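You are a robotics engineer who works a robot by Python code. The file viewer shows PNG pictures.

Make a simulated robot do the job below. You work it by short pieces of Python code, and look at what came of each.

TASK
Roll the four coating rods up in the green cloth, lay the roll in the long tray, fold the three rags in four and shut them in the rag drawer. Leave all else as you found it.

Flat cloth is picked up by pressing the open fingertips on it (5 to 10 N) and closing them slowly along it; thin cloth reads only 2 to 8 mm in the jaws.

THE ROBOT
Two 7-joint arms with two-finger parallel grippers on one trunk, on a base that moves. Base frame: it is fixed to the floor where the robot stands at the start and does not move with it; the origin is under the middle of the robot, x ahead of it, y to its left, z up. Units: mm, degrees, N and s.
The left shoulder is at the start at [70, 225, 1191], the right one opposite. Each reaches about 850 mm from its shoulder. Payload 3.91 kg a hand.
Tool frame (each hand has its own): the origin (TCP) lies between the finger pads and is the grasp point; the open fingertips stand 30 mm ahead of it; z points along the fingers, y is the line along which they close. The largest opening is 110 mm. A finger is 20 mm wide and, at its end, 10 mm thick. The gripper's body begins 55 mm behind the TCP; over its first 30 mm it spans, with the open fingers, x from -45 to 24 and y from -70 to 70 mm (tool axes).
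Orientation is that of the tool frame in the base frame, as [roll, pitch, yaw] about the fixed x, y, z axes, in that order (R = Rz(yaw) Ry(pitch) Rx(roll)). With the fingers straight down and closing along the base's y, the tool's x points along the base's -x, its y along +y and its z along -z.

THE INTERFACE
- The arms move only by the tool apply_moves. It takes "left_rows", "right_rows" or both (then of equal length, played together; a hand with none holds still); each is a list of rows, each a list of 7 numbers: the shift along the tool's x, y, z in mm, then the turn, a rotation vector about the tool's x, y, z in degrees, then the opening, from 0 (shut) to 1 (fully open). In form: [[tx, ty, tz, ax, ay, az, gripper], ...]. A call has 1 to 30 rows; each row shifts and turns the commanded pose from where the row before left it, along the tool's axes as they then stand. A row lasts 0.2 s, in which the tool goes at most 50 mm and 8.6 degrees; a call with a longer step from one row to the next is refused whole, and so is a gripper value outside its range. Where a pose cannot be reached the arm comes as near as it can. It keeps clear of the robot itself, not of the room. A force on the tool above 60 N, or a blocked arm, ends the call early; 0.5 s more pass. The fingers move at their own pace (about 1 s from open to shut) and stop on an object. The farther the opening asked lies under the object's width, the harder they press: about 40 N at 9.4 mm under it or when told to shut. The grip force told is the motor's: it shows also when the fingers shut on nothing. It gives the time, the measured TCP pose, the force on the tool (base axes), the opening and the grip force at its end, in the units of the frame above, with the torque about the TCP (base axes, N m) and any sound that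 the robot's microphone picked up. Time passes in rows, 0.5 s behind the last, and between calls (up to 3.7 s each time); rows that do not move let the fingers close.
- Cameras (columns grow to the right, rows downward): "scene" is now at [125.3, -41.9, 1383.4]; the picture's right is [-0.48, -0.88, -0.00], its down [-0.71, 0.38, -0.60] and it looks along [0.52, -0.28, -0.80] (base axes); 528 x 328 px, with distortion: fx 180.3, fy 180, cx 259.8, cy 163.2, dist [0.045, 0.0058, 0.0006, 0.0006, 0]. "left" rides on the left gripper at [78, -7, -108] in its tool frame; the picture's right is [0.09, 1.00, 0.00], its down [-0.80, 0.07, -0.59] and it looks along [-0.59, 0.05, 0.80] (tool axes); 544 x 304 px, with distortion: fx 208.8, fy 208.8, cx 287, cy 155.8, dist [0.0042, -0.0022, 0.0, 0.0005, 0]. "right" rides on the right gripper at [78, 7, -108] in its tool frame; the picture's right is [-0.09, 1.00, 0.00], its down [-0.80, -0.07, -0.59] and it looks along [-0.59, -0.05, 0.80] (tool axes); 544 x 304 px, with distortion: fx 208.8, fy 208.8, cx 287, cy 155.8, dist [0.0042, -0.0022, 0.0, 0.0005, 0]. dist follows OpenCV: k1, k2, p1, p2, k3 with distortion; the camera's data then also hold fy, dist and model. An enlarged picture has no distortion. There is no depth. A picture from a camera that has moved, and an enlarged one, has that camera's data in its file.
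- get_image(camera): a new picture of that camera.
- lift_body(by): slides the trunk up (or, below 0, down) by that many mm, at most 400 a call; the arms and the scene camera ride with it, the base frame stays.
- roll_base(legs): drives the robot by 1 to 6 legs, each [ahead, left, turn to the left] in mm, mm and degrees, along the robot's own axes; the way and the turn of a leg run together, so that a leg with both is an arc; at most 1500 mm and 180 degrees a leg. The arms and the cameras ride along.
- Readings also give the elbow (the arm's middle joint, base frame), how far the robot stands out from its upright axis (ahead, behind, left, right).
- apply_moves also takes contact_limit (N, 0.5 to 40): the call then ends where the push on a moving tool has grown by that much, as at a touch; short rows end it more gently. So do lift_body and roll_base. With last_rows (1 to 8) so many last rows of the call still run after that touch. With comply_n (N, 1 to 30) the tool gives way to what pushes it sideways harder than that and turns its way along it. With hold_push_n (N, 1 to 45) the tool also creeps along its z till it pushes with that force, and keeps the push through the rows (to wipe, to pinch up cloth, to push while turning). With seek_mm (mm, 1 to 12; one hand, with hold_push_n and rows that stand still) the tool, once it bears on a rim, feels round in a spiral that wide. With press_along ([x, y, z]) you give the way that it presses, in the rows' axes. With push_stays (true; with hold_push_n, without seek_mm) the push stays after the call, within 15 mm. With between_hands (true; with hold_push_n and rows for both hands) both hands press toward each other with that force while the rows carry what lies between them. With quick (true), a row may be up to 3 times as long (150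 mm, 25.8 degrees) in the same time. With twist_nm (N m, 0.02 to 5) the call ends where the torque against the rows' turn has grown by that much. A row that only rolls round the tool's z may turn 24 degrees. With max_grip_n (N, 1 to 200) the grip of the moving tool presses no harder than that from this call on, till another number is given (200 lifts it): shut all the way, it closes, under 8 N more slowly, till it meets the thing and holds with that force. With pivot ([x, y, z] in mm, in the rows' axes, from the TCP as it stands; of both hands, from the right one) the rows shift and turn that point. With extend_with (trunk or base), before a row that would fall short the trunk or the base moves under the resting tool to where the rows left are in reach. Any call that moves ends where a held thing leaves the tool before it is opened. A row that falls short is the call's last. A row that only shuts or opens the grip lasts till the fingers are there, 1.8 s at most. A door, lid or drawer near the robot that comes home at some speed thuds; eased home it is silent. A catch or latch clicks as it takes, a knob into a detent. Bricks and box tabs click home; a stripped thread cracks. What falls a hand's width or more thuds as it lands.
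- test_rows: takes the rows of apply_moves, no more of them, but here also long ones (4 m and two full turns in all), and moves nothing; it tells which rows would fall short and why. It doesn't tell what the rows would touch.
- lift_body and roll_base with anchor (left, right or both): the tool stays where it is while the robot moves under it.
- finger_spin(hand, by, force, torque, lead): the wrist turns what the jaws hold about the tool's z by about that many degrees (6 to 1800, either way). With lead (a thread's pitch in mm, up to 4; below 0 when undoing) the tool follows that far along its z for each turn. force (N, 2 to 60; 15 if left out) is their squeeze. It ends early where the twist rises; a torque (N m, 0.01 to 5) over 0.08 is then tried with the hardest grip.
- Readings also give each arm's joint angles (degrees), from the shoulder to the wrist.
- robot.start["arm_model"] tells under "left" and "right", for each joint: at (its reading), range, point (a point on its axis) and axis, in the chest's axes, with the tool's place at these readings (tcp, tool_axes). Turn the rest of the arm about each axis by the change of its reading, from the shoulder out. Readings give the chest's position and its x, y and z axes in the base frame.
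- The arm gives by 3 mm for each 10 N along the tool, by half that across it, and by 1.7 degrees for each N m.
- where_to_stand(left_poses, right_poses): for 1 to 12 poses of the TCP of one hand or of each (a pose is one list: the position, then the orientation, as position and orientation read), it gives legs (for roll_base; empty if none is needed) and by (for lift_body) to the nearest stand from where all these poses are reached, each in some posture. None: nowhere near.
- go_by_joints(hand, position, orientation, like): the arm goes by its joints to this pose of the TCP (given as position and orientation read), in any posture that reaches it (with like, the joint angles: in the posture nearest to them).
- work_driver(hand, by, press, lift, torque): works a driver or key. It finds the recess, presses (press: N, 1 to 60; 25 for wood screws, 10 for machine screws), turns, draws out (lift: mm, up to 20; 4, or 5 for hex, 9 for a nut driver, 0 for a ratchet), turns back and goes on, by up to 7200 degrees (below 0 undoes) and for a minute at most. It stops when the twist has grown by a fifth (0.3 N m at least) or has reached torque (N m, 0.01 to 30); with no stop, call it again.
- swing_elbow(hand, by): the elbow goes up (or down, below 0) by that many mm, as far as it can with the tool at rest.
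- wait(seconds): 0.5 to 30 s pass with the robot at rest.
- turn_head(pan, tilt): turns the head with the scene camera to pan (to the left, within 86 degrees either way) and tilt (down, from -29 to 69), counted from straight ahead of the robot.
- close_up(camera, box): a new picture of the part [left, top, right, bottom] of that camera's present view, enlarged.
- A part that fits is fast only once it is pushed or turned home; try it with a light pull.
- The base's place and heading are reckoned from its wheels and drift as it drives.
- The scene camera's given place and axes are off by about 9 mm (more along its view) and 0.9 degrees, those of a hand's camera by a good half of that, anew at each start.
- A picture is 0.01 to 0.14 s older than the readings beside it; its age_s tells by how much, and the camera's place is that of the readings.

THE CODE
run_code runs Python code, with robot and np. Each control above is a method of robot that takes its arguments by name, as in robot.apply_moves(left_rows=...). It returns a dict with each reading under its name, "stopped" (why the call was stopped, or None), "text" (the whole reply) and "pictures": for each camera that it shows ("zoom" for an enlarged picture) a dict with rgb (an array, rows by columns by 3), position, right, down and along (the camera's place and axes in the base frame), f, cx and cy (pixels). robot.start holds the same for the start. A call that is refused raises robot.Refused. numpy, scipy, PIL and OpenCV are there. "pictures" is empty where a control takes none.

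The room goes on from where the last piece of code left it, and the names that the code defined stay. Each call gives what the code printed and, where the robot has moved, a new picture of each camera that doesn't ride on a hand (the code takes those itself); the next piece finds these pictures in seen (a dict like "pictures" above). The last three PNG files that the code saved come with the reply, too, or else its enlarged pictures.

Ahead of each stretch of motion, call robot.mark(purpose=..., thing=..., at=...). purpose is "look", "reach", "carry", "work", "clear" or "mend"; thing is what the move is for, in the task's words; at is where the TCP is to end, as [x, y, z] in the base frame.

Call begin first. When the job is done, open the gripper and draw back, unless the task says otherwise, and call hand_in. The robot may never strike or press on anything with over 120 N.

Request:
begin()

```text
The code runs in /workdir/runs/start0.
time_s: 0.0
left_position: [375.5, -11.7, 835.4]
left_orientation: [179.9, -0.1, 180.0]
left_force: [0.0, 0.0, 0.0]
left_torque: [0.0, 0.0, 0.0]
left_width: 110.0
left_gripper_force: 0.1
left_joint angles: [5.7, -1.5, -40.0, 109.3, 6.1, -114.6, 34.5]
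left_elbow: [115.0, 204.0, 895.0]
right_position: [317.7, -466.6, 815.5]
right_orientation: [-180.0, -0.1, 180.0]
right_force: [0.0, 0.0, 0.0]
right_torque: [0.0, 0.0, 0.0]
right_width: 110.0
right_gripper_force: 0.0
right_joint angles: [-8.4, 105.9, -27.5, 112.7, -50.9, 1.7, 110.6]
right_elbow: [98.0, -516.0, 1261.1]
trunk travel left (down, up): [-686.0, 254.0]
robot x, y, heading: [2.8, 0.5, 0.1]
stands out: [430.0, 260.0, 290.0, 590.0]
chest position: [3.0, -2.7, 1191.1]
chest axes: [[1.0, 0.0, -0.0025], [0.0, 1.0, 0.0022], [0.0025, -0.0022, 1.0]]
head pan, tilt: [-28.4, 53.2]
at 0 s; pictures: scene
```

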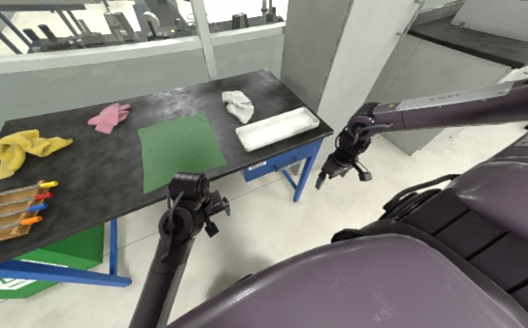

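```python
import json
print(robot.start.keys())
for k,v in robot.start.items():
    if k not in ('pictures','text'): print(k, v)
p=robot.start['pictures']['scene']
print({k:v for k,v in p.items() if k!='rgb'})
from PIL import Image
Image.fromarray(p['rgb']).resize((1584,984),Image.LANCZOS).save('s0.png')
print([m for m in dir(robot) if not m.startswith('_')])
```

```text
dict_keys(['stopped', 'text', 'time_s', 'left_position', 'left_orientation', 'left_force', 'left_torque', 'left_width', 'left_gripper_force', 'left_joint angles', 'left_elbow', 'right_position', 'right_orientation', 'right_force', 'right_torque', 'right_width', 'right_gripper_force', 'right_joint angles', 'right_elbow', 'trunk travel left (down, up)', 'robot x, y, heading', 'stands out', 'chest position', 'chest axes', 'head pan, tilt', 'pictures', 'arm_model'])
stopped None
time_s 0.0
left_position [375.5, -11.7, 835.4]
left_orientation [179.9, -0.1, 180.0]
left_force [0.0, 0.0, 0.0]
left_torque [0.0, 0.0, 0.0]
left_width 110.0
left_gripper_force 0.1
left_joint angles [5.7, -1.5, -40.0, 109.3, 6.1, -114.6, 34.5]
left_elbow [115.0, 204.0, 895.0]
right_position [317.7, -466.6, 815.5]
right_orientation [-180.0, -0.1, 180.0]
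right_force [0.0, 0.0, 0.0]
right_torque [0.0, 0.0, 0.0]
right_width 110.0
right_gripper_force 0.0
right_joint angles [-8.4, 105.9, -27.5, 112.7, -50.9, 1.7, 110.6]
right_elbow [98.0, -516.0, 1261.1]
trunk travel left (down, up) [-686.0, 254.0]
robot x, y, heading [2.8, 0.5, 0.1]
stands out [430.0, 260.0, 290.0, 590.0]
chest position [3.0, -2.7, 1191.1]
chest axes [[1.0, 0.0, -0.0025], [0.0, 1.0, 0.0022], [0.0025, -0.0022, 1.0]]
head pan, tilt [-28.4, 53.2]
arm_model {'left': {'at': [5.69, -1.49, -40.05, 109.3, 6.07, -114.63, 34.53], 'range': [[-66.0, 170.0], [-23.0, 147.0], [-147.0, 147.0], [2.0, 144.0], [-84.0, 84.0], [-115.0, 115.0], [-172.0, 172.0]], 'point': [[67.0, 157.7, 0.0], [67.0, 227.7, -0.1], [76.1, 225.1, -89.6], [112.7, 206.3, -296.6], [314.4, 31.2, -195.2], [370.5, -7.3, -163.6], [370.7, -7.5, -218.6]], 'axis': [[0.0, -1.0, 0.0022], [0.9948, 0.0002, 0.1017], [-0.1017, 0.0283, 0.9944], [-0.6421, -0.7653, -0.0439], [-0.3471, 0.2393, 0.9068], [-0.5663, -0.8242, 0.0007], [-0.004, 0.0036, 1.0]], 'slides': [False, False, False, False, False, False, False], 'tcp': [371.2, -7.9, -353.6], 'tool_axes': [[-1.0, -0.0007, -0.004], [-0.0007, 1.0, -0.0036], [0.004, -0.0036, -1.0]]}, 'right': {'at': [-8.43, 105.93, -27.49, 112.69, -50.92, 1.67, 110.56], 'range': [[-66.0, 170.0], [-23.0, 147.0], [-147.0, 147.0], [2.0, 144.0], [-84.0, 84.0], [-115.0, 115.0], [-172.0, 172.0]], 'point': [[67.0, -152.3, 0.7], [67.0, -222.3, 0.9], [70.5, -308.8, 25.5], [95.1, -513.2, 71.6], [311.8, -459.9, -106.8], [312.8, -462.2, -181.7], [313.0, -462.4, -236.7]], 'axis': [[0.0, -1.0, 0.0022], [-0.9896, 0.0003, 0.1441], [0.0396, -0.961, 0.2737], [0.5797, 0.2452, 0.7771], [0.3505, -0.936, 0.0339], [0.9365, 0.3508, 0.0021], [0.0037, -0.0038, -1.0]], 'slides': [False, False, False, False, False,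 False, False], 'tcp': [313.5, -462.9, -371.7], 'tool_axes': [[-1.0, 0.0005, -0.0037], [0.0005, 1.0, -0.0038], [0.0037, -0.0038, -1.0]]}}
{'position': array([ 125.3,  -41.9, 1383.4]), 'right': array([-4.761e-01, -8.794e-01, -8.000e-04]), 'down': array([-0.7059,  0.3826, -0.5961]), 'along': array([ 0.5245, -0.2833, -0.8029]), 'f': 180.3, 'cx': 259.8, 'cy': 163.2, 'fy': 180.0, 'dist': array([0.045 , 0.0058, 0.0006, 0.0006, 0.    ]), 'model': 'radial', 'age_s': 0.022}
['Refused', 'start']
at 0 s; pictures: s0.png
```

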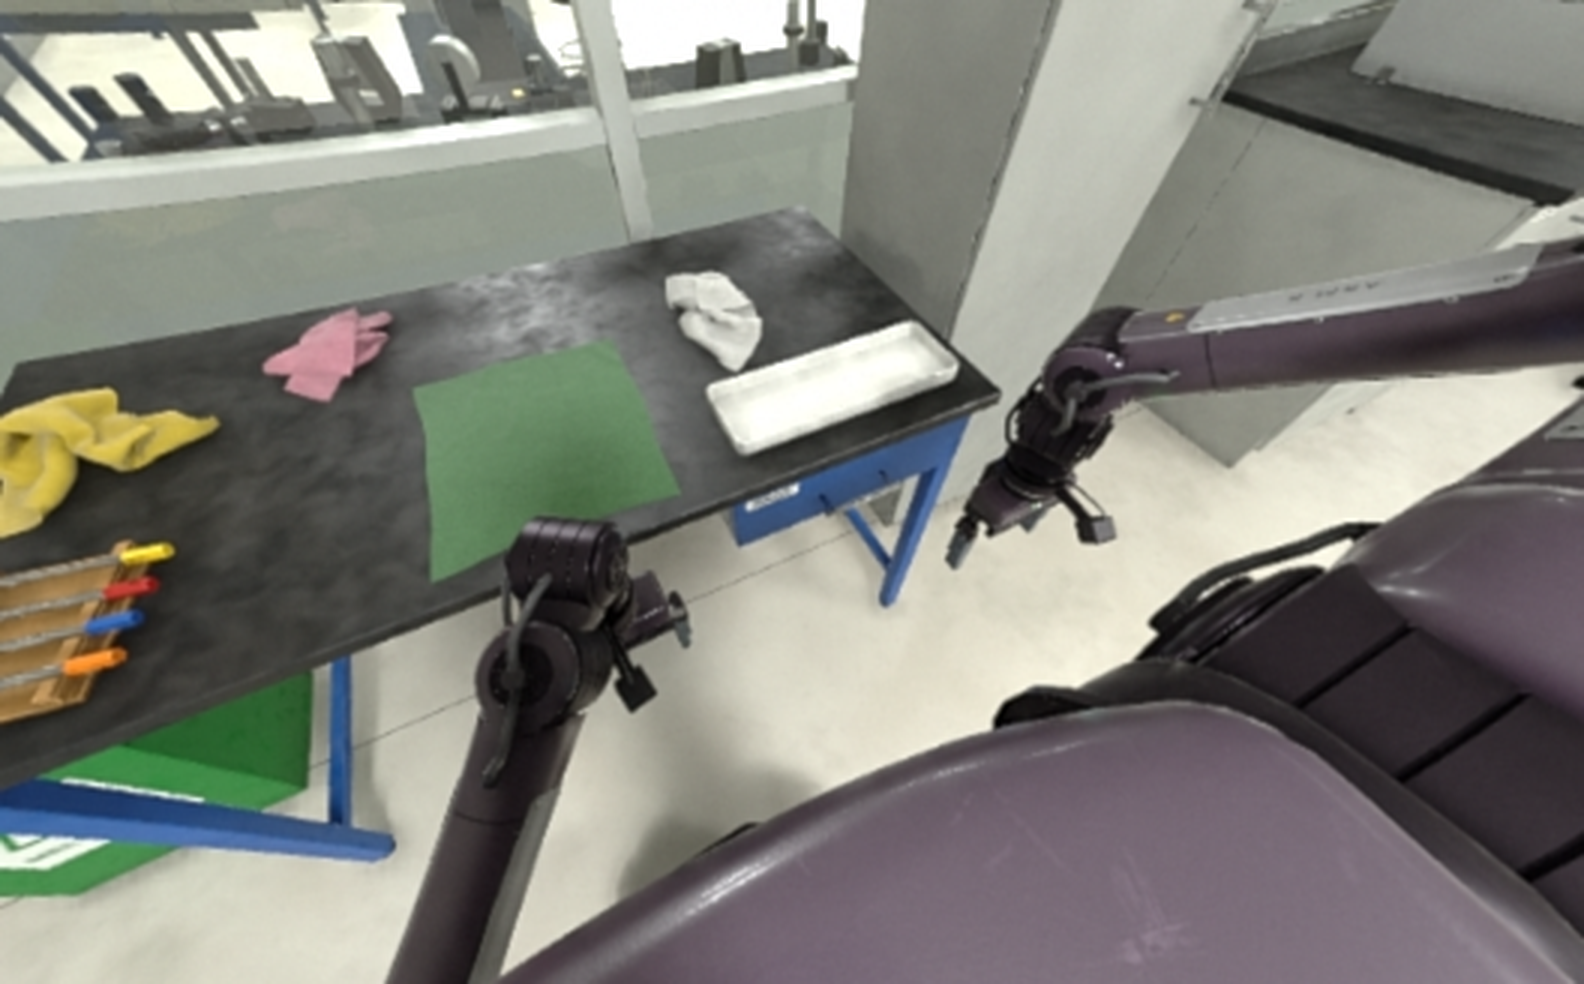

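```python
import cv2
from scipy.spatial.transform import Rotation as Rot
def save(p,name,s=1):
    im=Image.fromarray(p['rgb'])
    if s!=1: im=im.resize((int(im.width*s),int(im.height*s)),Image.LANCZOS)
    im.save(name)
def zoom(cam,box,name=None):
    r=robot.close_up(camera=cam,box=list(box))
    p=r['pictures']['zoom']
    if name: save(p,name)
    return p
z1=zoom('scene',[220,90,350,200],'z1.png')
print({k:v for k,v in z1.items() if k!='rgb'}, z1['rgb'].shape)
l=robot.get_image(camera='left')['pictures']['left']; save(l,'l.png',2)
r=robot.get_image(camera='right')['pictures']['right']; save(r,'r.png',2)
print({k:v for k,v in l.items() if k!='rgb'})
```

```text
{'position': array([ 125.3,  -41.9, 1383.4]), 'right': array([-4.761e-01, -8.794e-01, -8.000e-04]), 'down': array([-0.7059,  0.3826, -0.5961]), 'along': array([ 0.5245, -0.2833, -0.8029]), 'f': 540.8, 'cx': 189.9, 'cy': 218.2, 'age_s': 0.022} (328, 528, 3)
{'position': array([298. , -18.8, 943.8]), 'right': array([-8.98e-02,  9.96e-01,  6.00e-04]), 'down': array([0.8012, 0.0719, 0.5941]), 'along': array([ 0.5917,  0.0538, -0.8044]), 'f': 208.8, 'cx': 287.0, 'cy': 155.8, 'fy': 208.8, 'dist': array([ 0.0042, -0.0022,  0.    ,  0.0005,  0.    ]), 'model': 'radial', 'age_s': 0.026}
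at 0 s; pictures: z1.png, l.png, r.png
```

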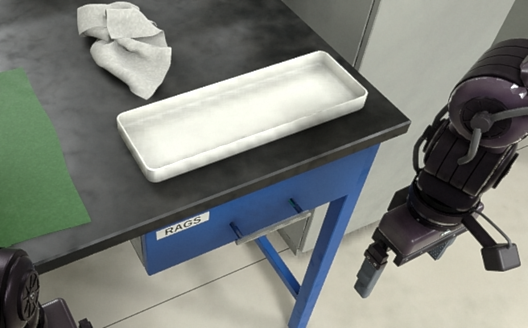

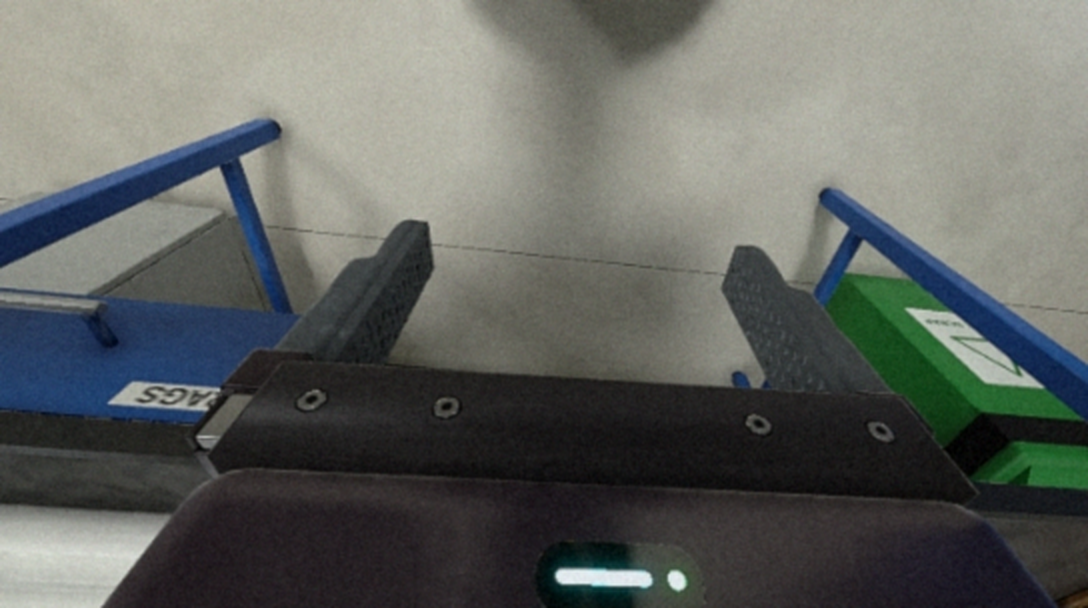

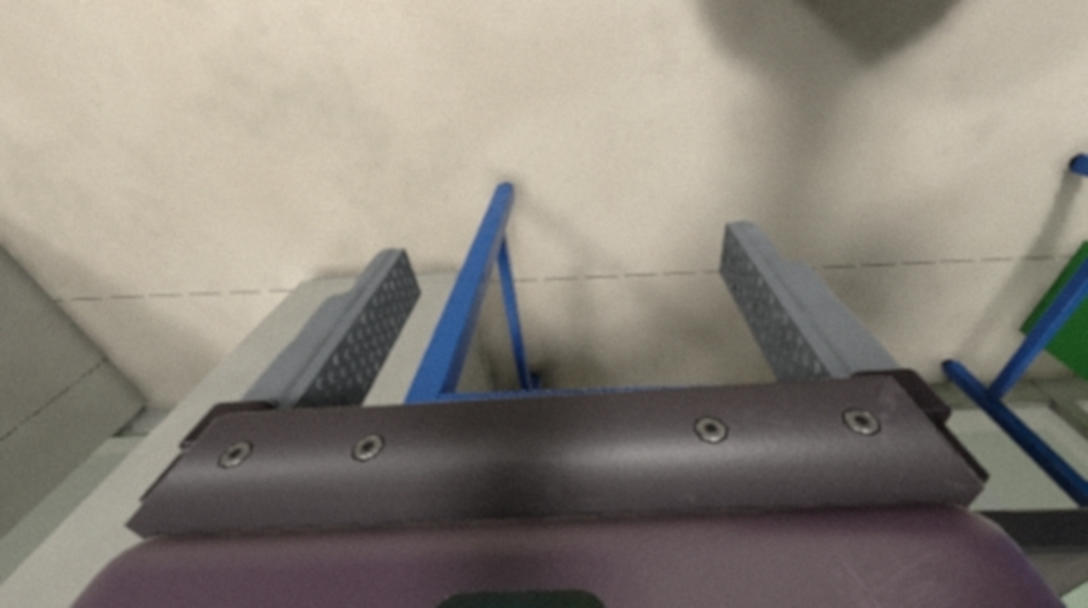

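```python
def ray(p,u,v):
    if 'dist' in p and p['dist'] is not None:
        K=np.array([[p['f'],0,p['cx']],[0,p.get('fy',p['f']),p['cy']],[0,0,1.]])
        xy=cv2.undistortPointsIter(np.array([[[u,v]]],float),K,np.array(p['dist'],float),None,None,(3,50,1e-9))[0,0]
    else:
        xy=np.array([(u-p['cx'])/p['f'],(v-p['cy'])/p['f']])
    d=xy[0]*np.array(p['right'])+xy[1]*np.array(p['down'])+np.array(p['along'])
    return np.array(p['position'],float), d/np.linalg.norm(d)
def onz(p,u,v,z):
    o,d=ray(p,u,v); return o+d*(z-o[2])/d[2]
def proj(p,X):
    X=np.atleast_2d(np.array(X,float))-np.array(p['position'])
    c=np.stack([X@np.array(p['right']),X@np.array(p['down']),X@np.array(p['along'])],1)
    x=c[:,0]/c[:,2];y=c[:,1]/c[:,2]
    if 'dist' in p and p['dist'] is not None:
        k1,k2,p1,p2,k3=p['dist']; r2=x*x+y*y; k=1+k1*r2+k2*r2**2+k3*r2**3
        x,y=x*k+2*p1*x*y+p2*(r2+2*x*x), y*k+p1*(r2+2*y*y)+2*p2*x*y
    return np.stack([p['f']*x+p['cx'],p.get('fy',p['f'])*y+p['cy']],1)
def tri(*obs):
    A=np.zeros((3,3));b=np.zeros(3);rs=[]
    for p,u,v in obs:
        o,d=ray(p,u,v);M=np.eye(3)-np.outer(d,d);A+=M;b+=M@o;rs.append((o,M))
    X=np.linalg.solve(A,b)
    return X,[round(float(np.linalg.norm(M@(X-o))),1) for o,M in rs]
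np.set_printoptions(precision=1,suppress=True)
S0=robot.start['pictures']['scene']; L0=l; R0=r; Z0=z1
zA=zoom('scene',[230,140,320,196],'zA.png')
zL=zoom('left',[0,120,140,220],'zL.png')
robot.mark(purpose='look',thing='coating rods and rags',at=robot.start['left_position'])
h=robot.turn_head(pan=15,tilt=45)
S1=h['pictures']['scene'] if h['pictures'] else robot.get_image(camera='scene')['pictures']['scene']
save(S1,'s1.png',3)
print(h['text'])
```

```text
time_s: 1.5
left_position: [375.7, -11.7, 835.3]
left_orientation: [179.9, -0.1, 180.0]
left_force: [-0.3, 0.9, 0.7]
left_torque: [-0.23, -0.09, 0.05]
left_width: 110.0
left_gripper_force: 0.0
left_joint angles: [5.8, -1.5, -40.0, 109.2, 6.1, -114.7, 34.5]
left_elbow: [115.0, 204.0, 895.0]
right_position: [318.0, -466.9, 815.4]
right_orientation: [179.9, -0.1, 180.0]
right_force: [0.3, 0.8, -0.1]
right_torque: [-0.1, -0.02, -0.01]
right_width: 110.0
right_gripper_force: 0.1
right_joint angles: [-8.5, 105.8, -27.3, 112.5, -51.1, 1.8, 110.4]
right_elbow: [98.0, -516.0, 1261.1]
trunk travel left (down, up): [-686.0, 254.0]
robot x, y, heading: [2.8, 0.5, 0.1]
stands out: [430.0, 260.0, 290.0, 590.0]
chest position: [3.0, -2.6, 1191.1]
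chest axes: [[1.0, 0.0, -0.0026], [0.0, 1.0, 0.0022], [0.0026, -0.0022, 1.0]]
head pan, tilt: [14.9, 45.0]
at 2 s; pictures: scene, zA.png, zL.png, s1.png
```

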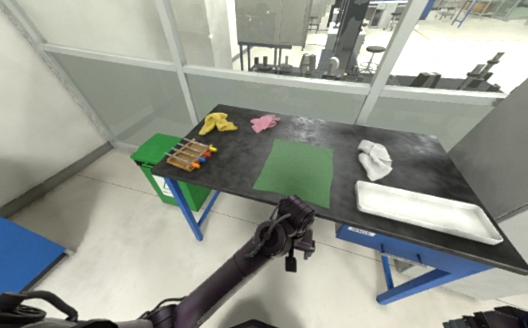

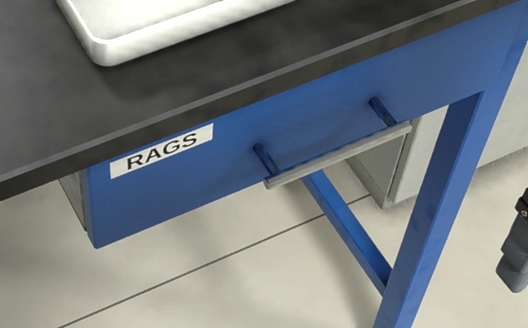

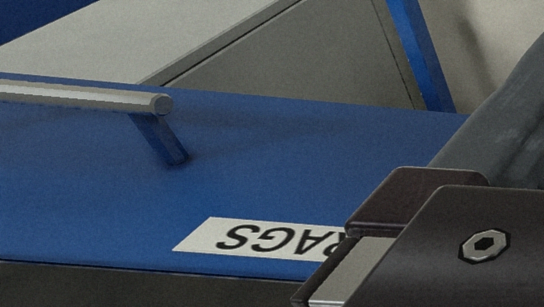

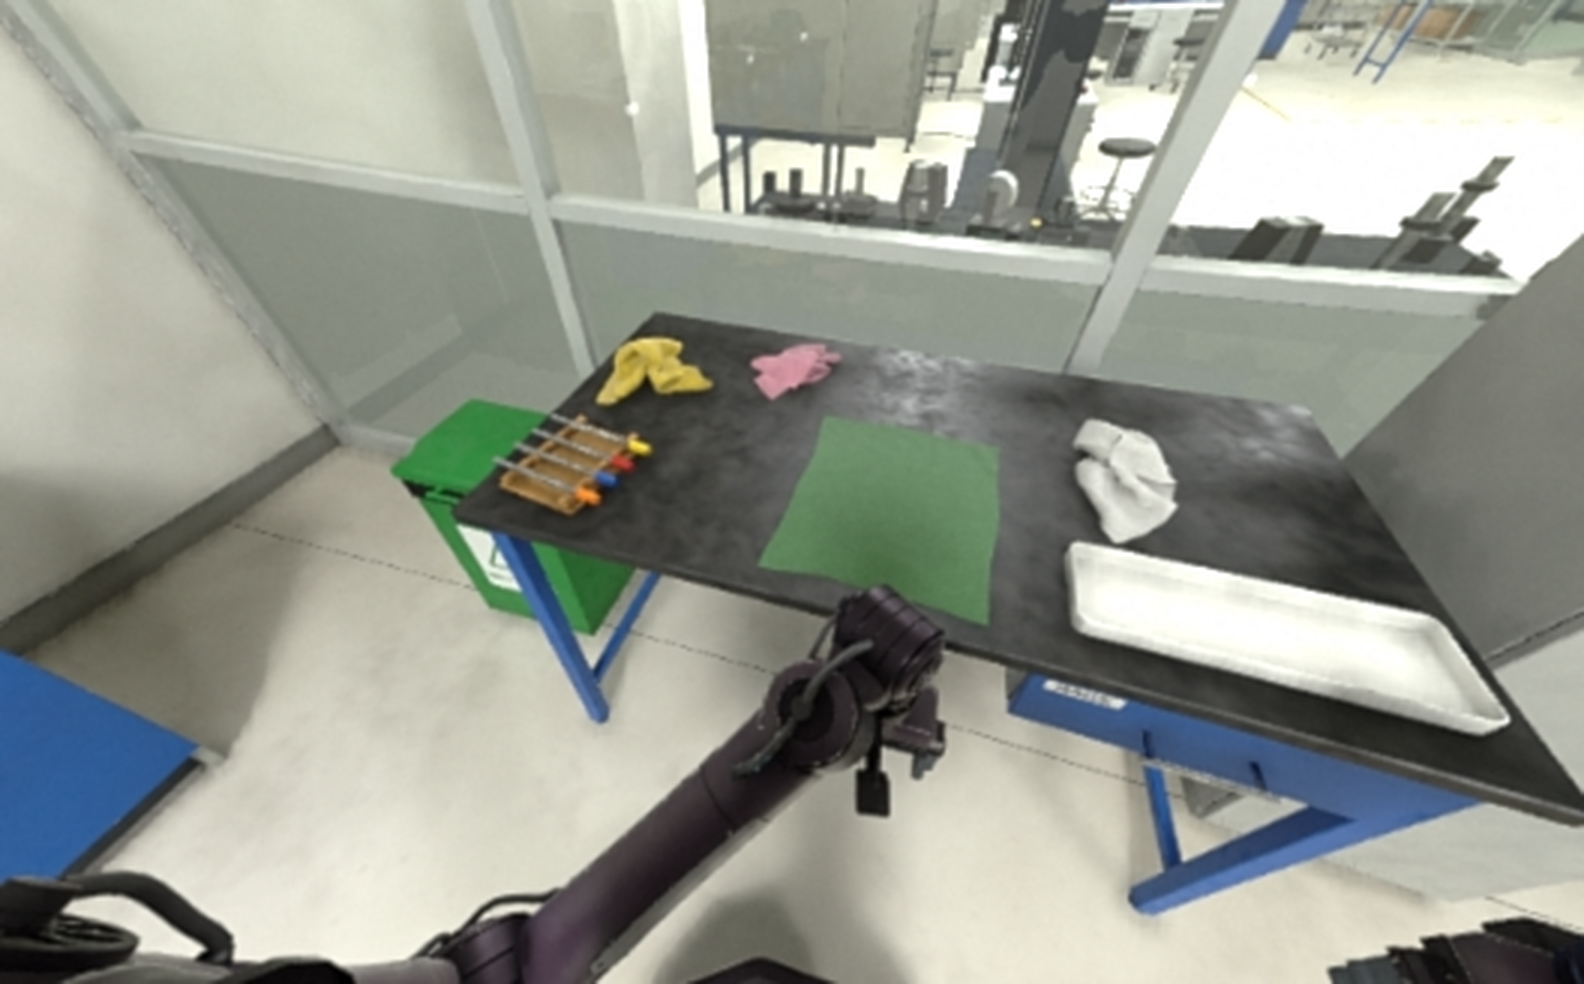

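```python
zr=zoom('scene',[150,125,238,180]); save(zr,'zr.png',2)
zy=zoom('scene',[195,95,283,150]); save(zy,'zy.png',2)
zw=zoom('scene',[335,132,423,187]); save(zw,'zw.png',2)
print('post base',tri((zA,258,147),(zL,179,160)))
print('handle end',tri((zA,267,184),(zL,163,104)))
print('label corner',tri((zA,213,138),(zL,211,217)), tri((zA,213,123),(zL,172,251)))
print('feet', onz(S1,598/3,718/3,0), onz(S1,1140/3,905/3,0), onz(S0,888/3,603/3,0), onz(S0,390/3,848/3,0), onz(L0,275/2,127/2,0), onz(L0,824/2,193/2,0), onz(R0,505/2,186/2,0))
```

```text
post base (array([ 520.5, -327.5,  718.7]), [0.8, 0.8])
handle end (array([ 487. , -315.4,  719.5]), [0.6, 0.6])
label corner (array([ 523.7, -289.2,  750.1]), [0.4, 0.4]) (array([ 523.4, -288.4,  769.3]), [0.5, 0.5])
feet [573.9 617.6   0. ] [ 532.2 -618.7    0. ] [ 545.5 -607.2    0. ] [599.3 621.8   0. ] [ 565.3 -629.6   -0. ] [599.8 591.    0. ] [ 555.5 -642.4    0. ]
at 2 s; pictures: zr.png, zy.png, zw.png
```

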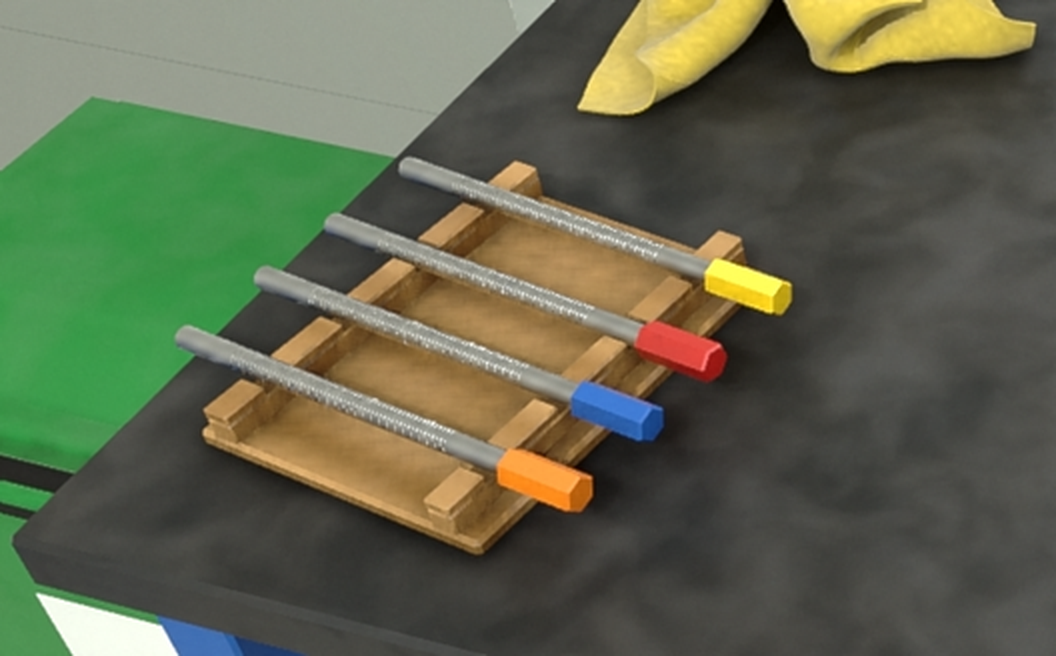

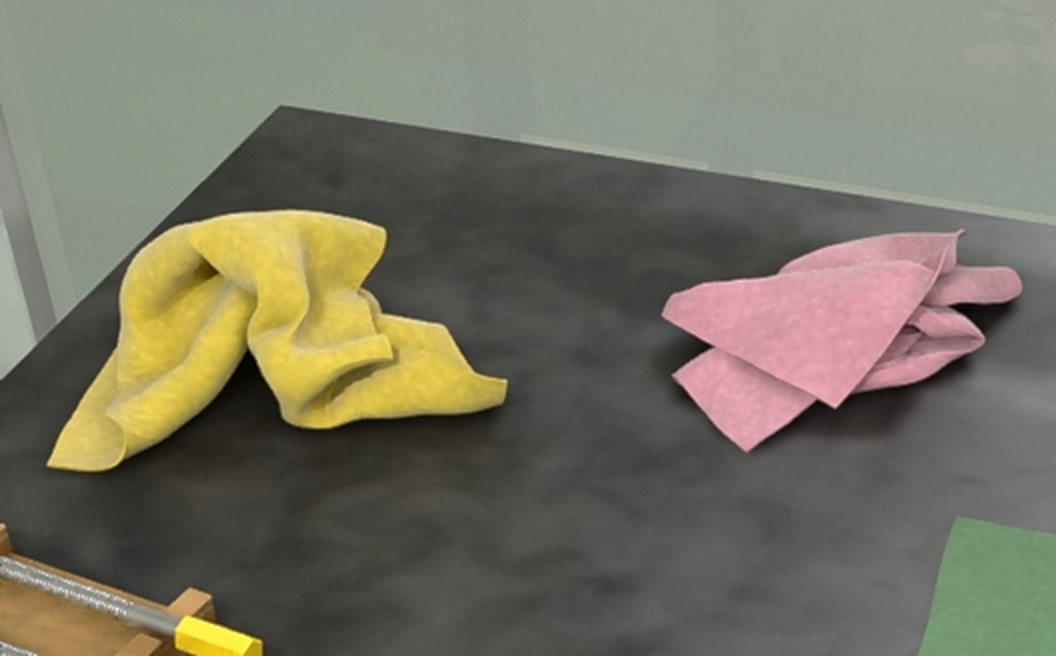

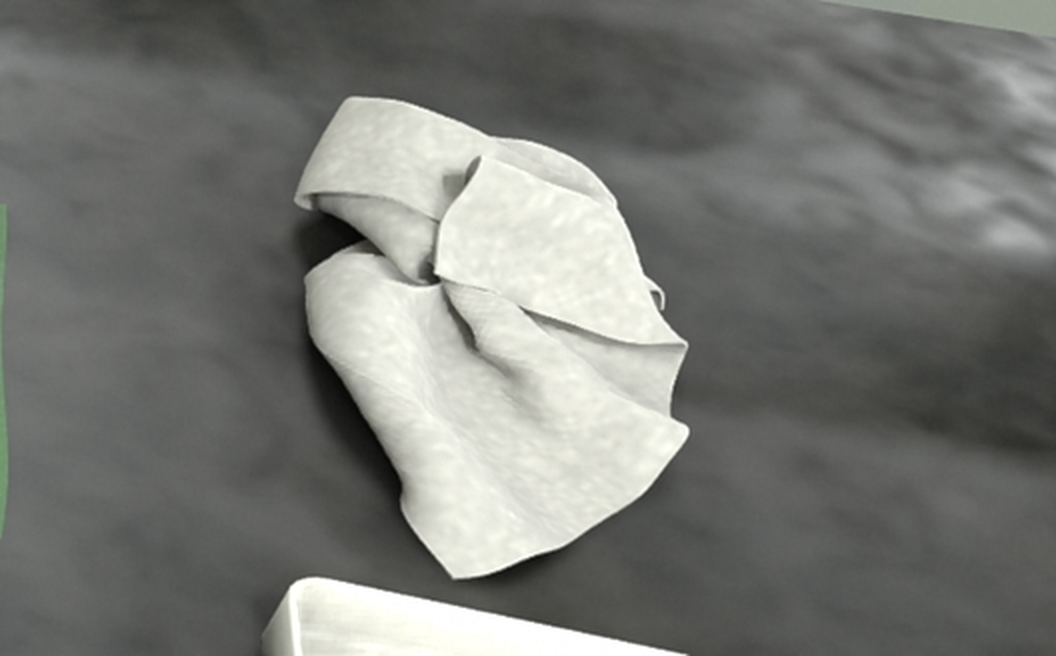

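```python
zL2=zoom('left',[0,180,136,256]); save(zL2,'a.png',2)
zL3=zoom('left',[430,220,544,284]); save(zL3,'b.png',2)
zE=zoom('scene',[320,190,440,265]); save(zE,'c.png',2)
```

```text
at 2 s; pictures: a.png, b.png, c.png
```

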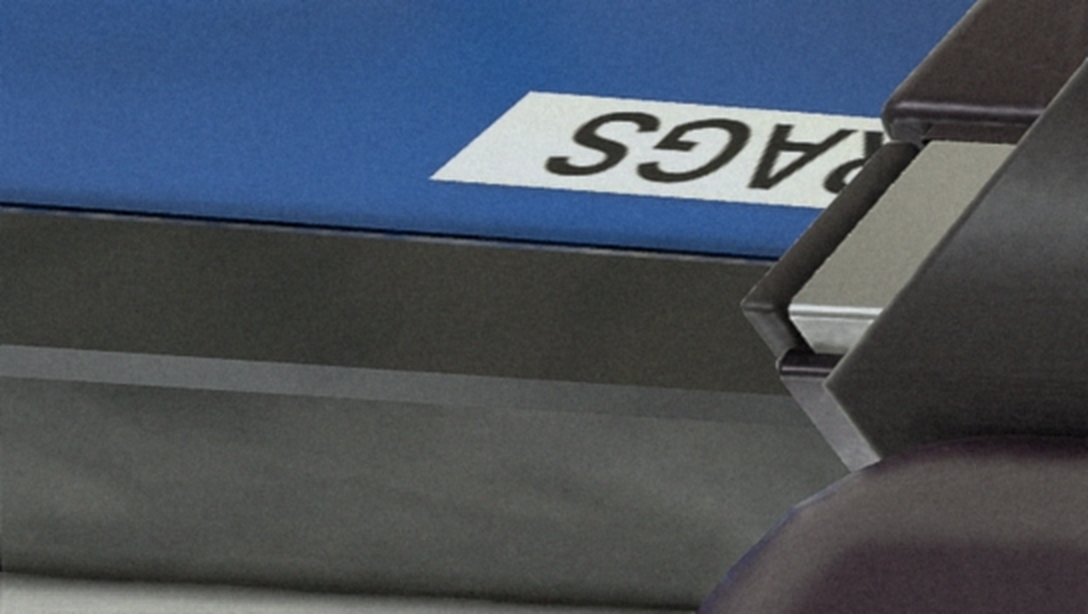

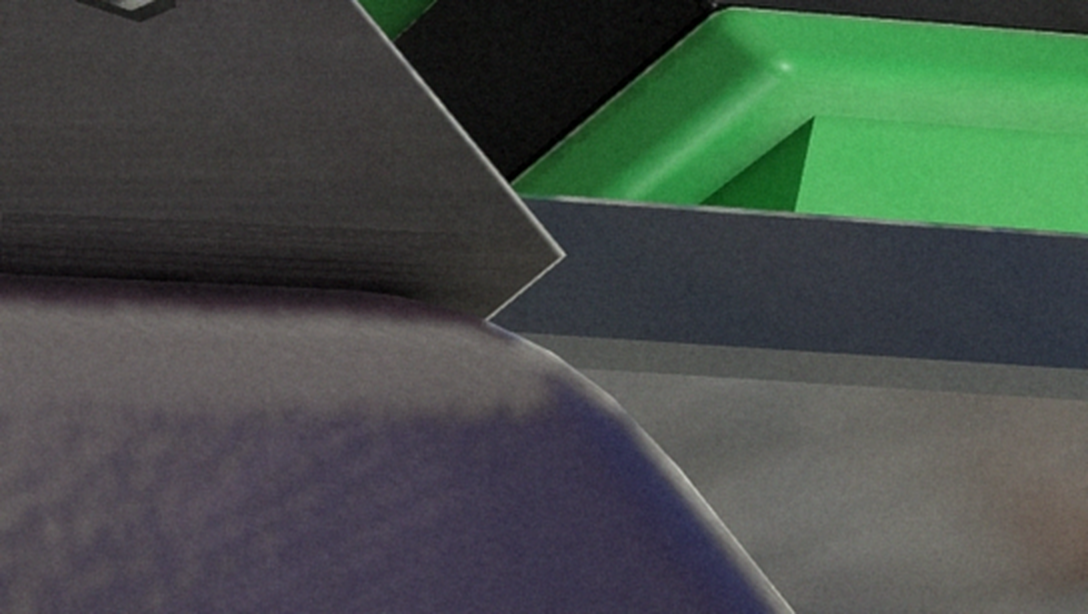

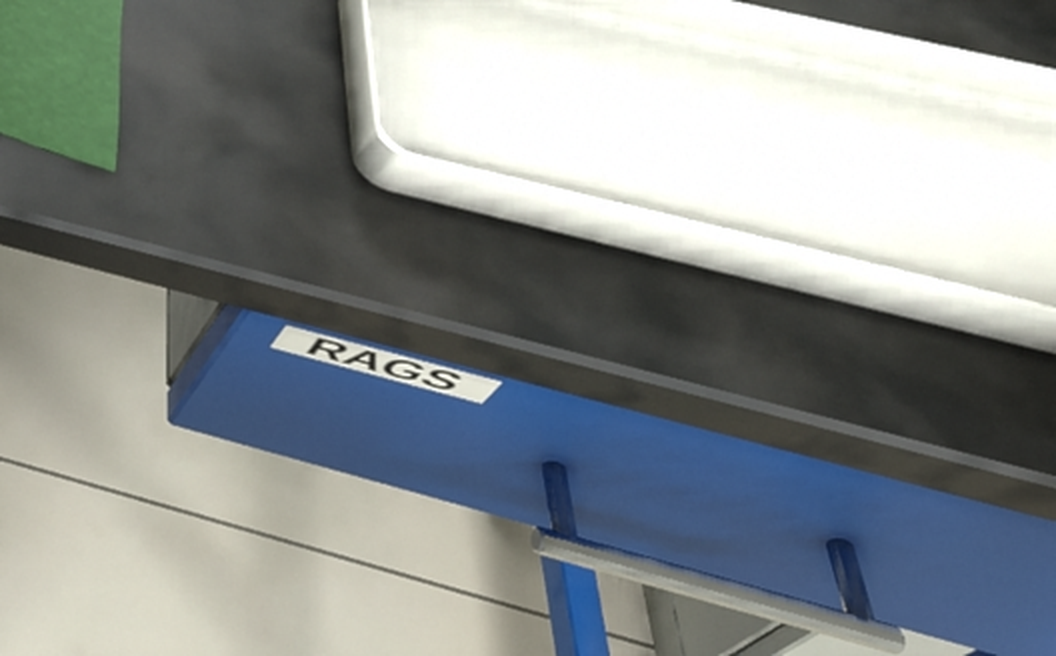

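```python
def plane(p,a,b):
    o,d1=ray(p,*a);_,d2=ray(p,*b);n=np.cross(d1,d2);n/=np.linalg.norm(n);return n,n@o
def hitplane(p,u,v,pl):
    o,d=ray(p,u,v);return o+d*(pl[1]-pl[0]@o)/(pl[0]@d)
pl=plane(zE,(0,207/2),(528,468/2))
for P,uv in [(zL2,(0,377/2)),(zL2,(400,425/2)),(zL3,(300,370/2)),(zL3,(540,398/2))]:
    print(hitplane(P,*uv,pl))
for Z in (815,):
  print('table corners',onz(S1,455/3,512/3,Z),onz(S1,657/3,313/3,Z),onz(S1,1308/3,405/3,Z),onz(S0,1000/3,392/3,Z),onz(S0,800/3,207/3,Z),onz(S0,18/3,362/3,Z))
  print('green',[onz(S1,u/3,v/3,Z) for u,v in [(759,566),(826,417),(1000,447),(988,624)]])
  print('green',[onz(S0,u/3,v/3,Z) for u,v in [(433,580),(415,388),(612,343),(680,492)]])
  print('tray',[onz(S0,u/3,v/3,Z+25) for u,v in [(740,447),(706,386),(917,320),(961,366)]])
  print('rods',[(onz(zr,a/2,b/2,Z+35),onz(zr,c/2,d/2,Z+35)) for a,b,c,d in [(182,336,582,493),(259,277,653,424),(329,223,715,362),(404,167,783,297)]])
```

```text
[ 506.  -291.1  816.4]
[ 508.6 -195.4  816. ]
[518.3 243.3 818.1]
[520.1 308.9 817.8]
table corners [537.3 611.  815. ] [1169.7  579.7  815. ] [1126.6 -643.8  815. ] [ 499.7 -619.   815. ] [1127.3 -632.8  815. ] [1217.5  607.2  815. ]
green [array([554.7, 160.5, 815. ]), array([894.7, 138.9, 815. ]), array([ 887. , -150.7,  815. ]), array([ 543.3, -130.4,  815. ])]
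green [array([572.3, 167.8, 815. ]), array([920.7, 144. , 815. ]), array([ 887.9, -144.7,  815. ]), array([ 554.9, -126.7,  815. ])]
tray [array([ 567.3, -221.2,  840. ]), array([ 696.7, -229.3,  840. ]), array([ 675.1, -591.9,  840. ]), array([ 553.6, -581.6,  840. ])]
rods [(array([619.9, 590.7, 850. ]), array([583.7, 403.2, 850. ])), (array([657.7, 582.7, 850. ]), array([621.9, 395.1, 850. ])), (array([694.3, 575.2, 850. ]), array([658.2, 388.1, 850. ])), (array([734.7, 565.9, 850. ]), array([699. , 379.1, 850. ]))]
at 2 s; pictures: none, as the robot has not moved
```

```python
ZT=816.
def topview(pics,x0,x1,y0,y1,z=None,s=1.0,grid=50,name=None):
    z=ZT if z is None else z
    H=int((x1-x0)*s);W=int((y1-y0)*s)
    xs=x1-(np.arange(H)+.5)/s; ys=y1-(np.arange(W)+.5)/s
    X=np.stack(list(np.meshgrid(xs,ys,indexing='ij'))+[np.full((H,W),z)],-1).reshape(-1,3)
    out=np.zeros((H,W,3),np.uint8)
    for p in pics:
        uv=proj(p,X).reshape(H,W,2).astype(np.float32)
        front=((X-np.array(p['position']))@np.array(p['along'])>1).reshape(H,W)
        h,w=p['rgb'].shape[:2]
        m=front&(uv[...,0]>=0)&(uv[...,0]<=w-1)&(uv[...,1]>=0)&(uv[...,1]<=h-1)
        im=cv2.remap(np.ascontiguousarray(p['rgb']),uv[...,0],uv[...,1],cv2.INTER_CUBIC)
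        out[m]=im[m]
    if grid:
        ov=out.copy()
        for x in np.arange(np.ceil(x0/grid)*grid,x1,grid):
            r=int((x1-x)*s);cv2.line(ov,(0,r),(W,r),(0,255,255),1)
        for y in np.arange(np.ceil(y0/grid)*grid,y1,grid):
            c=int((y1-y)*s);cv2.line(ov,(c,0),(c,H),(0,255,255),1)
        out=cv2.addWeighted(out,.75,ov,.25,0)
        for x in np.arange(np.ceil(x0/grid)*grid,x1,grid):
            cv2.putText(out,str(int(x)),(2,int((x1-x)*s)-2),0,.4,(255,80,80),1,cv2.LINE_AA)
        for y in np.arange(np.ceil(y0/grid)*grid,y1,grid):
            cv2.putText(out,str(int(y)),(int((y1-y)*s)+2,12),0,.4,(255,80,80),1,cv2.LINE_AA)
    if name: Image.fromarray(out).save(name)
    return out
tiles=[S1]
for u in range(140,528,80):
    for v in range(95,260,50):
        u1=min(u,528-88)
        tiles.append(zoom('scene',[u1,v,u1+88,v+55]))
T1=tiles
_=topview(tiles,450,1250,-700,700,s=1.1,name='top.png')
```

```text
at 2 s; pictures: top.png
```

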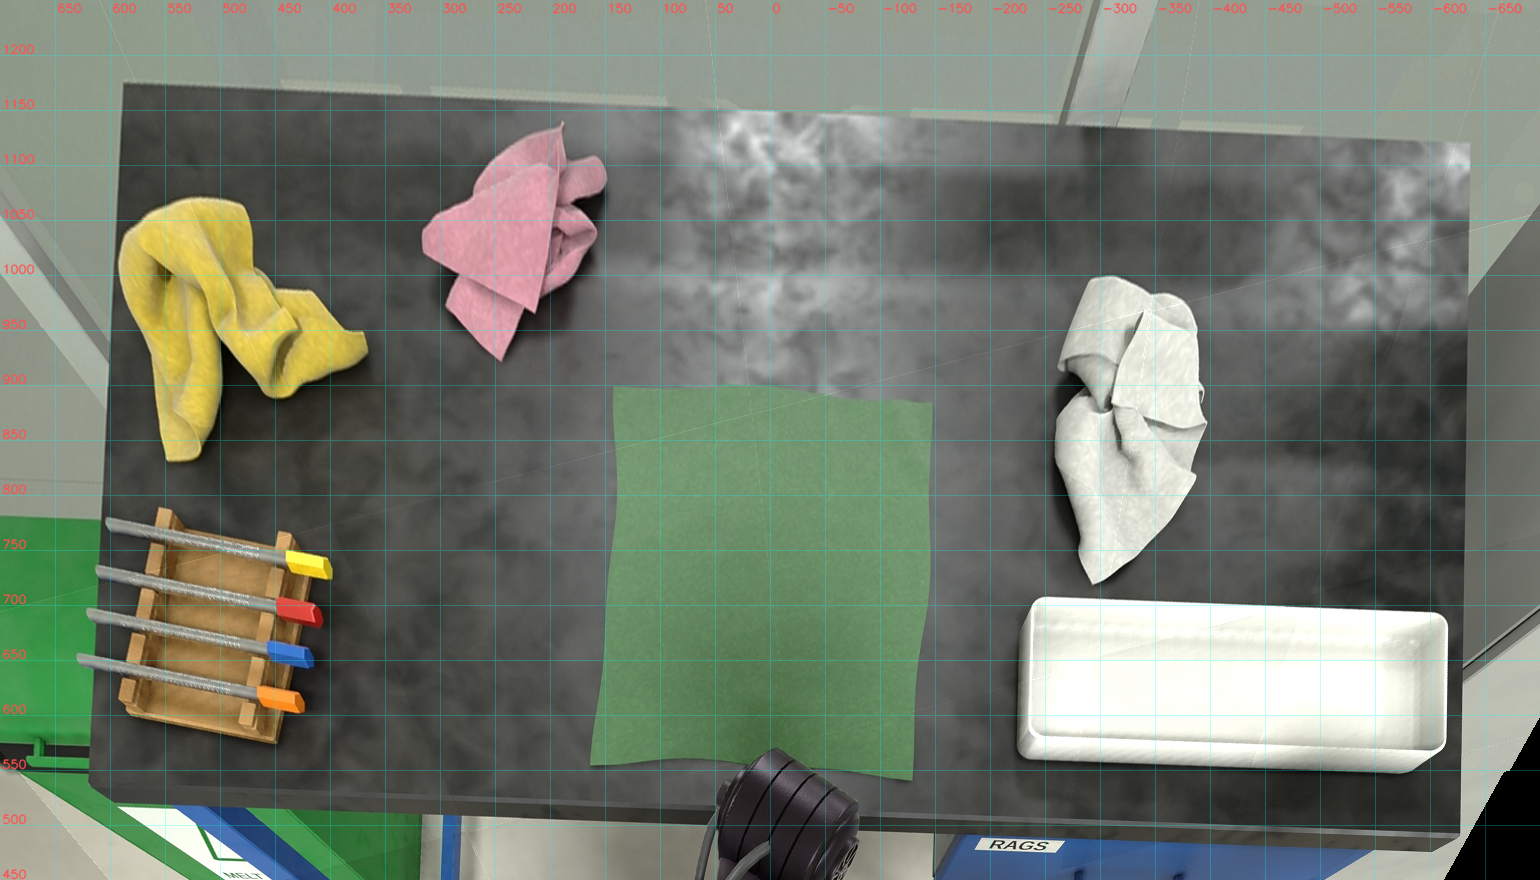

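```python
lib=r'''
import numpy as np
from scipy.spatial.transform import Rotation as Rot, Slerp
from scipy.optimize import least_squares
AM=robot.start['arm_model']
ST={'r':h}
def RM(o): return Rot.from_euler('xyz',o,degrees=True).as_matrix()
def EU(R): return Rot.from_matrix(R).as_euler('xyz',degrees=True)
def rv(ax,deg): return Rot.from_rotvec(np.array(ax,float)/np.linalg.norm(ax)*np.radians(deg)).as_matrix()
def Rd(yaw,ty=0,tx=0):
    # fingers down, tool x along heading yaw; then turned about base y by ty (+: hand on the far side) and base x by tx
    return rv([1,0,0],tx)@rv([0,1,0],ty)@RM([180,0,yaw])
def fk(hand,q):
    m=AM[hand];R=np.eye(3);t=np.zeros(3);pts=[]
    for i in range(7):
        a=np.array(m['axis'][i]);p=np.array(m['point'][i])
        pts.append(R@p+t)
        Ri=rv(a,q[i]-m['at'][i]); t=R@(p-Ri@p)+t; R=R@Ri
    return R@np.array(m['tcp'])+t, R@np.array(m['tool_axes']).T, np.array(pts)
def chest():
    r=ST['r'];return np.array(r['chest position']),np.array(r['chest axes']).T
def ik(hand,P,R,q0,C=None,w=0.02):
    c,A=chest() if C is None else (np.array(C,float),np.eye(3))
    Pc=A.T@(np.array(P)-c);Rc=A.T@R
    rg=np.array(AM[hand]['range']);q0=np.clip(np.array(q0,float),rg[:,0]+1,rg[:,1]-1)
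    mid=rg.mean(1);half=(rg[:,1]-rg[:,0])/2
    def f(q):
        p,r,_=fk(hand,q)
        return np.r_[p-Pc,np.degrees(Rot.from_matrix(r@Rc.T).as_rotvec())*3,w*(q-q0),1.5*((q-mid)/half)**5]
    s=least_squares(f,q0,bounds=(rg[:,0],rg[:,1]))
    p,r,pts=fk(hand,s.x)
    return s.x,float(np.linalg.norm(f(s.x)[:6])),A@pts[3]+c
def pose(hand):
    r=ST['r'];return np.array(r[hand+'_position'],float),RM(r[hand+'_orientation'])
GR={'left':1.0,'right':1.0}
def show(r=None):
    r=r or ST['r']
    for hd in('left','right'):
        print(hd,r[hd+'_position'],r[hd+'_orientation'],'F',r[hd+'_force'],'w',r[hd+'_width'],'g',r[hd+'_gripper_force'],'q',np.round(r[hd+'_joint angles']).astype(int).tolist(),'el',r[hd+'_elbow'])
    ex=[l for l in r['text'].split('\n') if not l.startswith(('left_','right_','time_s','trunk travel','stands out','chest','head pan','robot x'))]
    print('t',r['time_s'],'base',r['robot x, y, heading'],'chest z',r['chest position'][2],'stopped',r['stopped'],ex)
def upd(r):
    ST['r']=r;return r
'''
exec(lib)
C=[220,0,1191]
qR=[-8.4,105.9,-27.5,112.7,-50.9,1.7,110.6]
for name,hand,P,R in [('rod1','left',[600,495,870],Rd(79)),('rod1f','left',[600,495,870],Rd(-101)),('rod4','left',[720,470,870],Rd(79)),('rod4f','left',[720,470,870],Rd(-101)),('lay','left',[630,10,850],Rd(88)),('layf','left',[630,10,850],Rd(-92)),('edge','left',[565,100,846],Rd(88)),('far','left',[880,90,846],Rd(88)),('edgeR','right',[560,-80,846],Rd(-92)),('farR','right',[880,-90,846],Rd(-92)),('tilt','left',[680,100,860],Rd(88,45)),('tiltR','right',[680,-80,860],Rd(-92,45)),('tray','right',[625,-410,870],Rd(-92))]:
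    out=[]
    for q7 in(-120,0,120):
        q,e,el=ik(hand,P,R,[20,70,-30,90,-30,-20,q7],C)
        out.append((round(e,1),np.round(q).astype(int).tolist(),np.round(el).astype(int).tolist()))
    out.sort(key=lambda a:a[0]);print(name,out[0])
```

```text
rod1 (0.0, [-25, 110, -3, 101, -58, 13, 8], [349, 509, 1276])
rod1f (0.0, [-28, 126, -14, 104, -38, 20, -162], [386, 473, 1333])
rod4 (0.1, [80, 64, -86, 70, -84, -3, -4], [437, 487, 1166])
rod4f (0.0, [24, 17, 21, 85, 14, -114, 40], [419, 319, 937])
lay (0.0, [88, 15, -102, 97, -78, -4, 80], [582, 285, 1176])
layf (0.0, [89, 14, -103, 98, -77, -3, -99], [582, 284, 1181])
edge (0.0, [87, 34, -104, 120, -78, -10, 84], [547, 378, 1171])
far (0.0, [51, -10, -8, 44, 0, -95, -79], [529, 172, 1021])
edgeR (0.0, [87, 31, -104, 120, -78, -10, 90], [554, -359, 1172])
farR (0.0, [51, -10, -8, 44, 1, -96, -77], [528, -168, 1021])
tilt (13.8, [95, -7, -147, 50, -84, 74, 33], [584, 182, 1202])
tiltR (14.3, [95, -8, -147, 50, -82, 75, 40], [583, -169, 1203])
tray (0.1, [66, 79, -74, 103, -84, -6, 25], [361, -513, 1166])
at 2 s; pictures: none, as the robot has not moved
```

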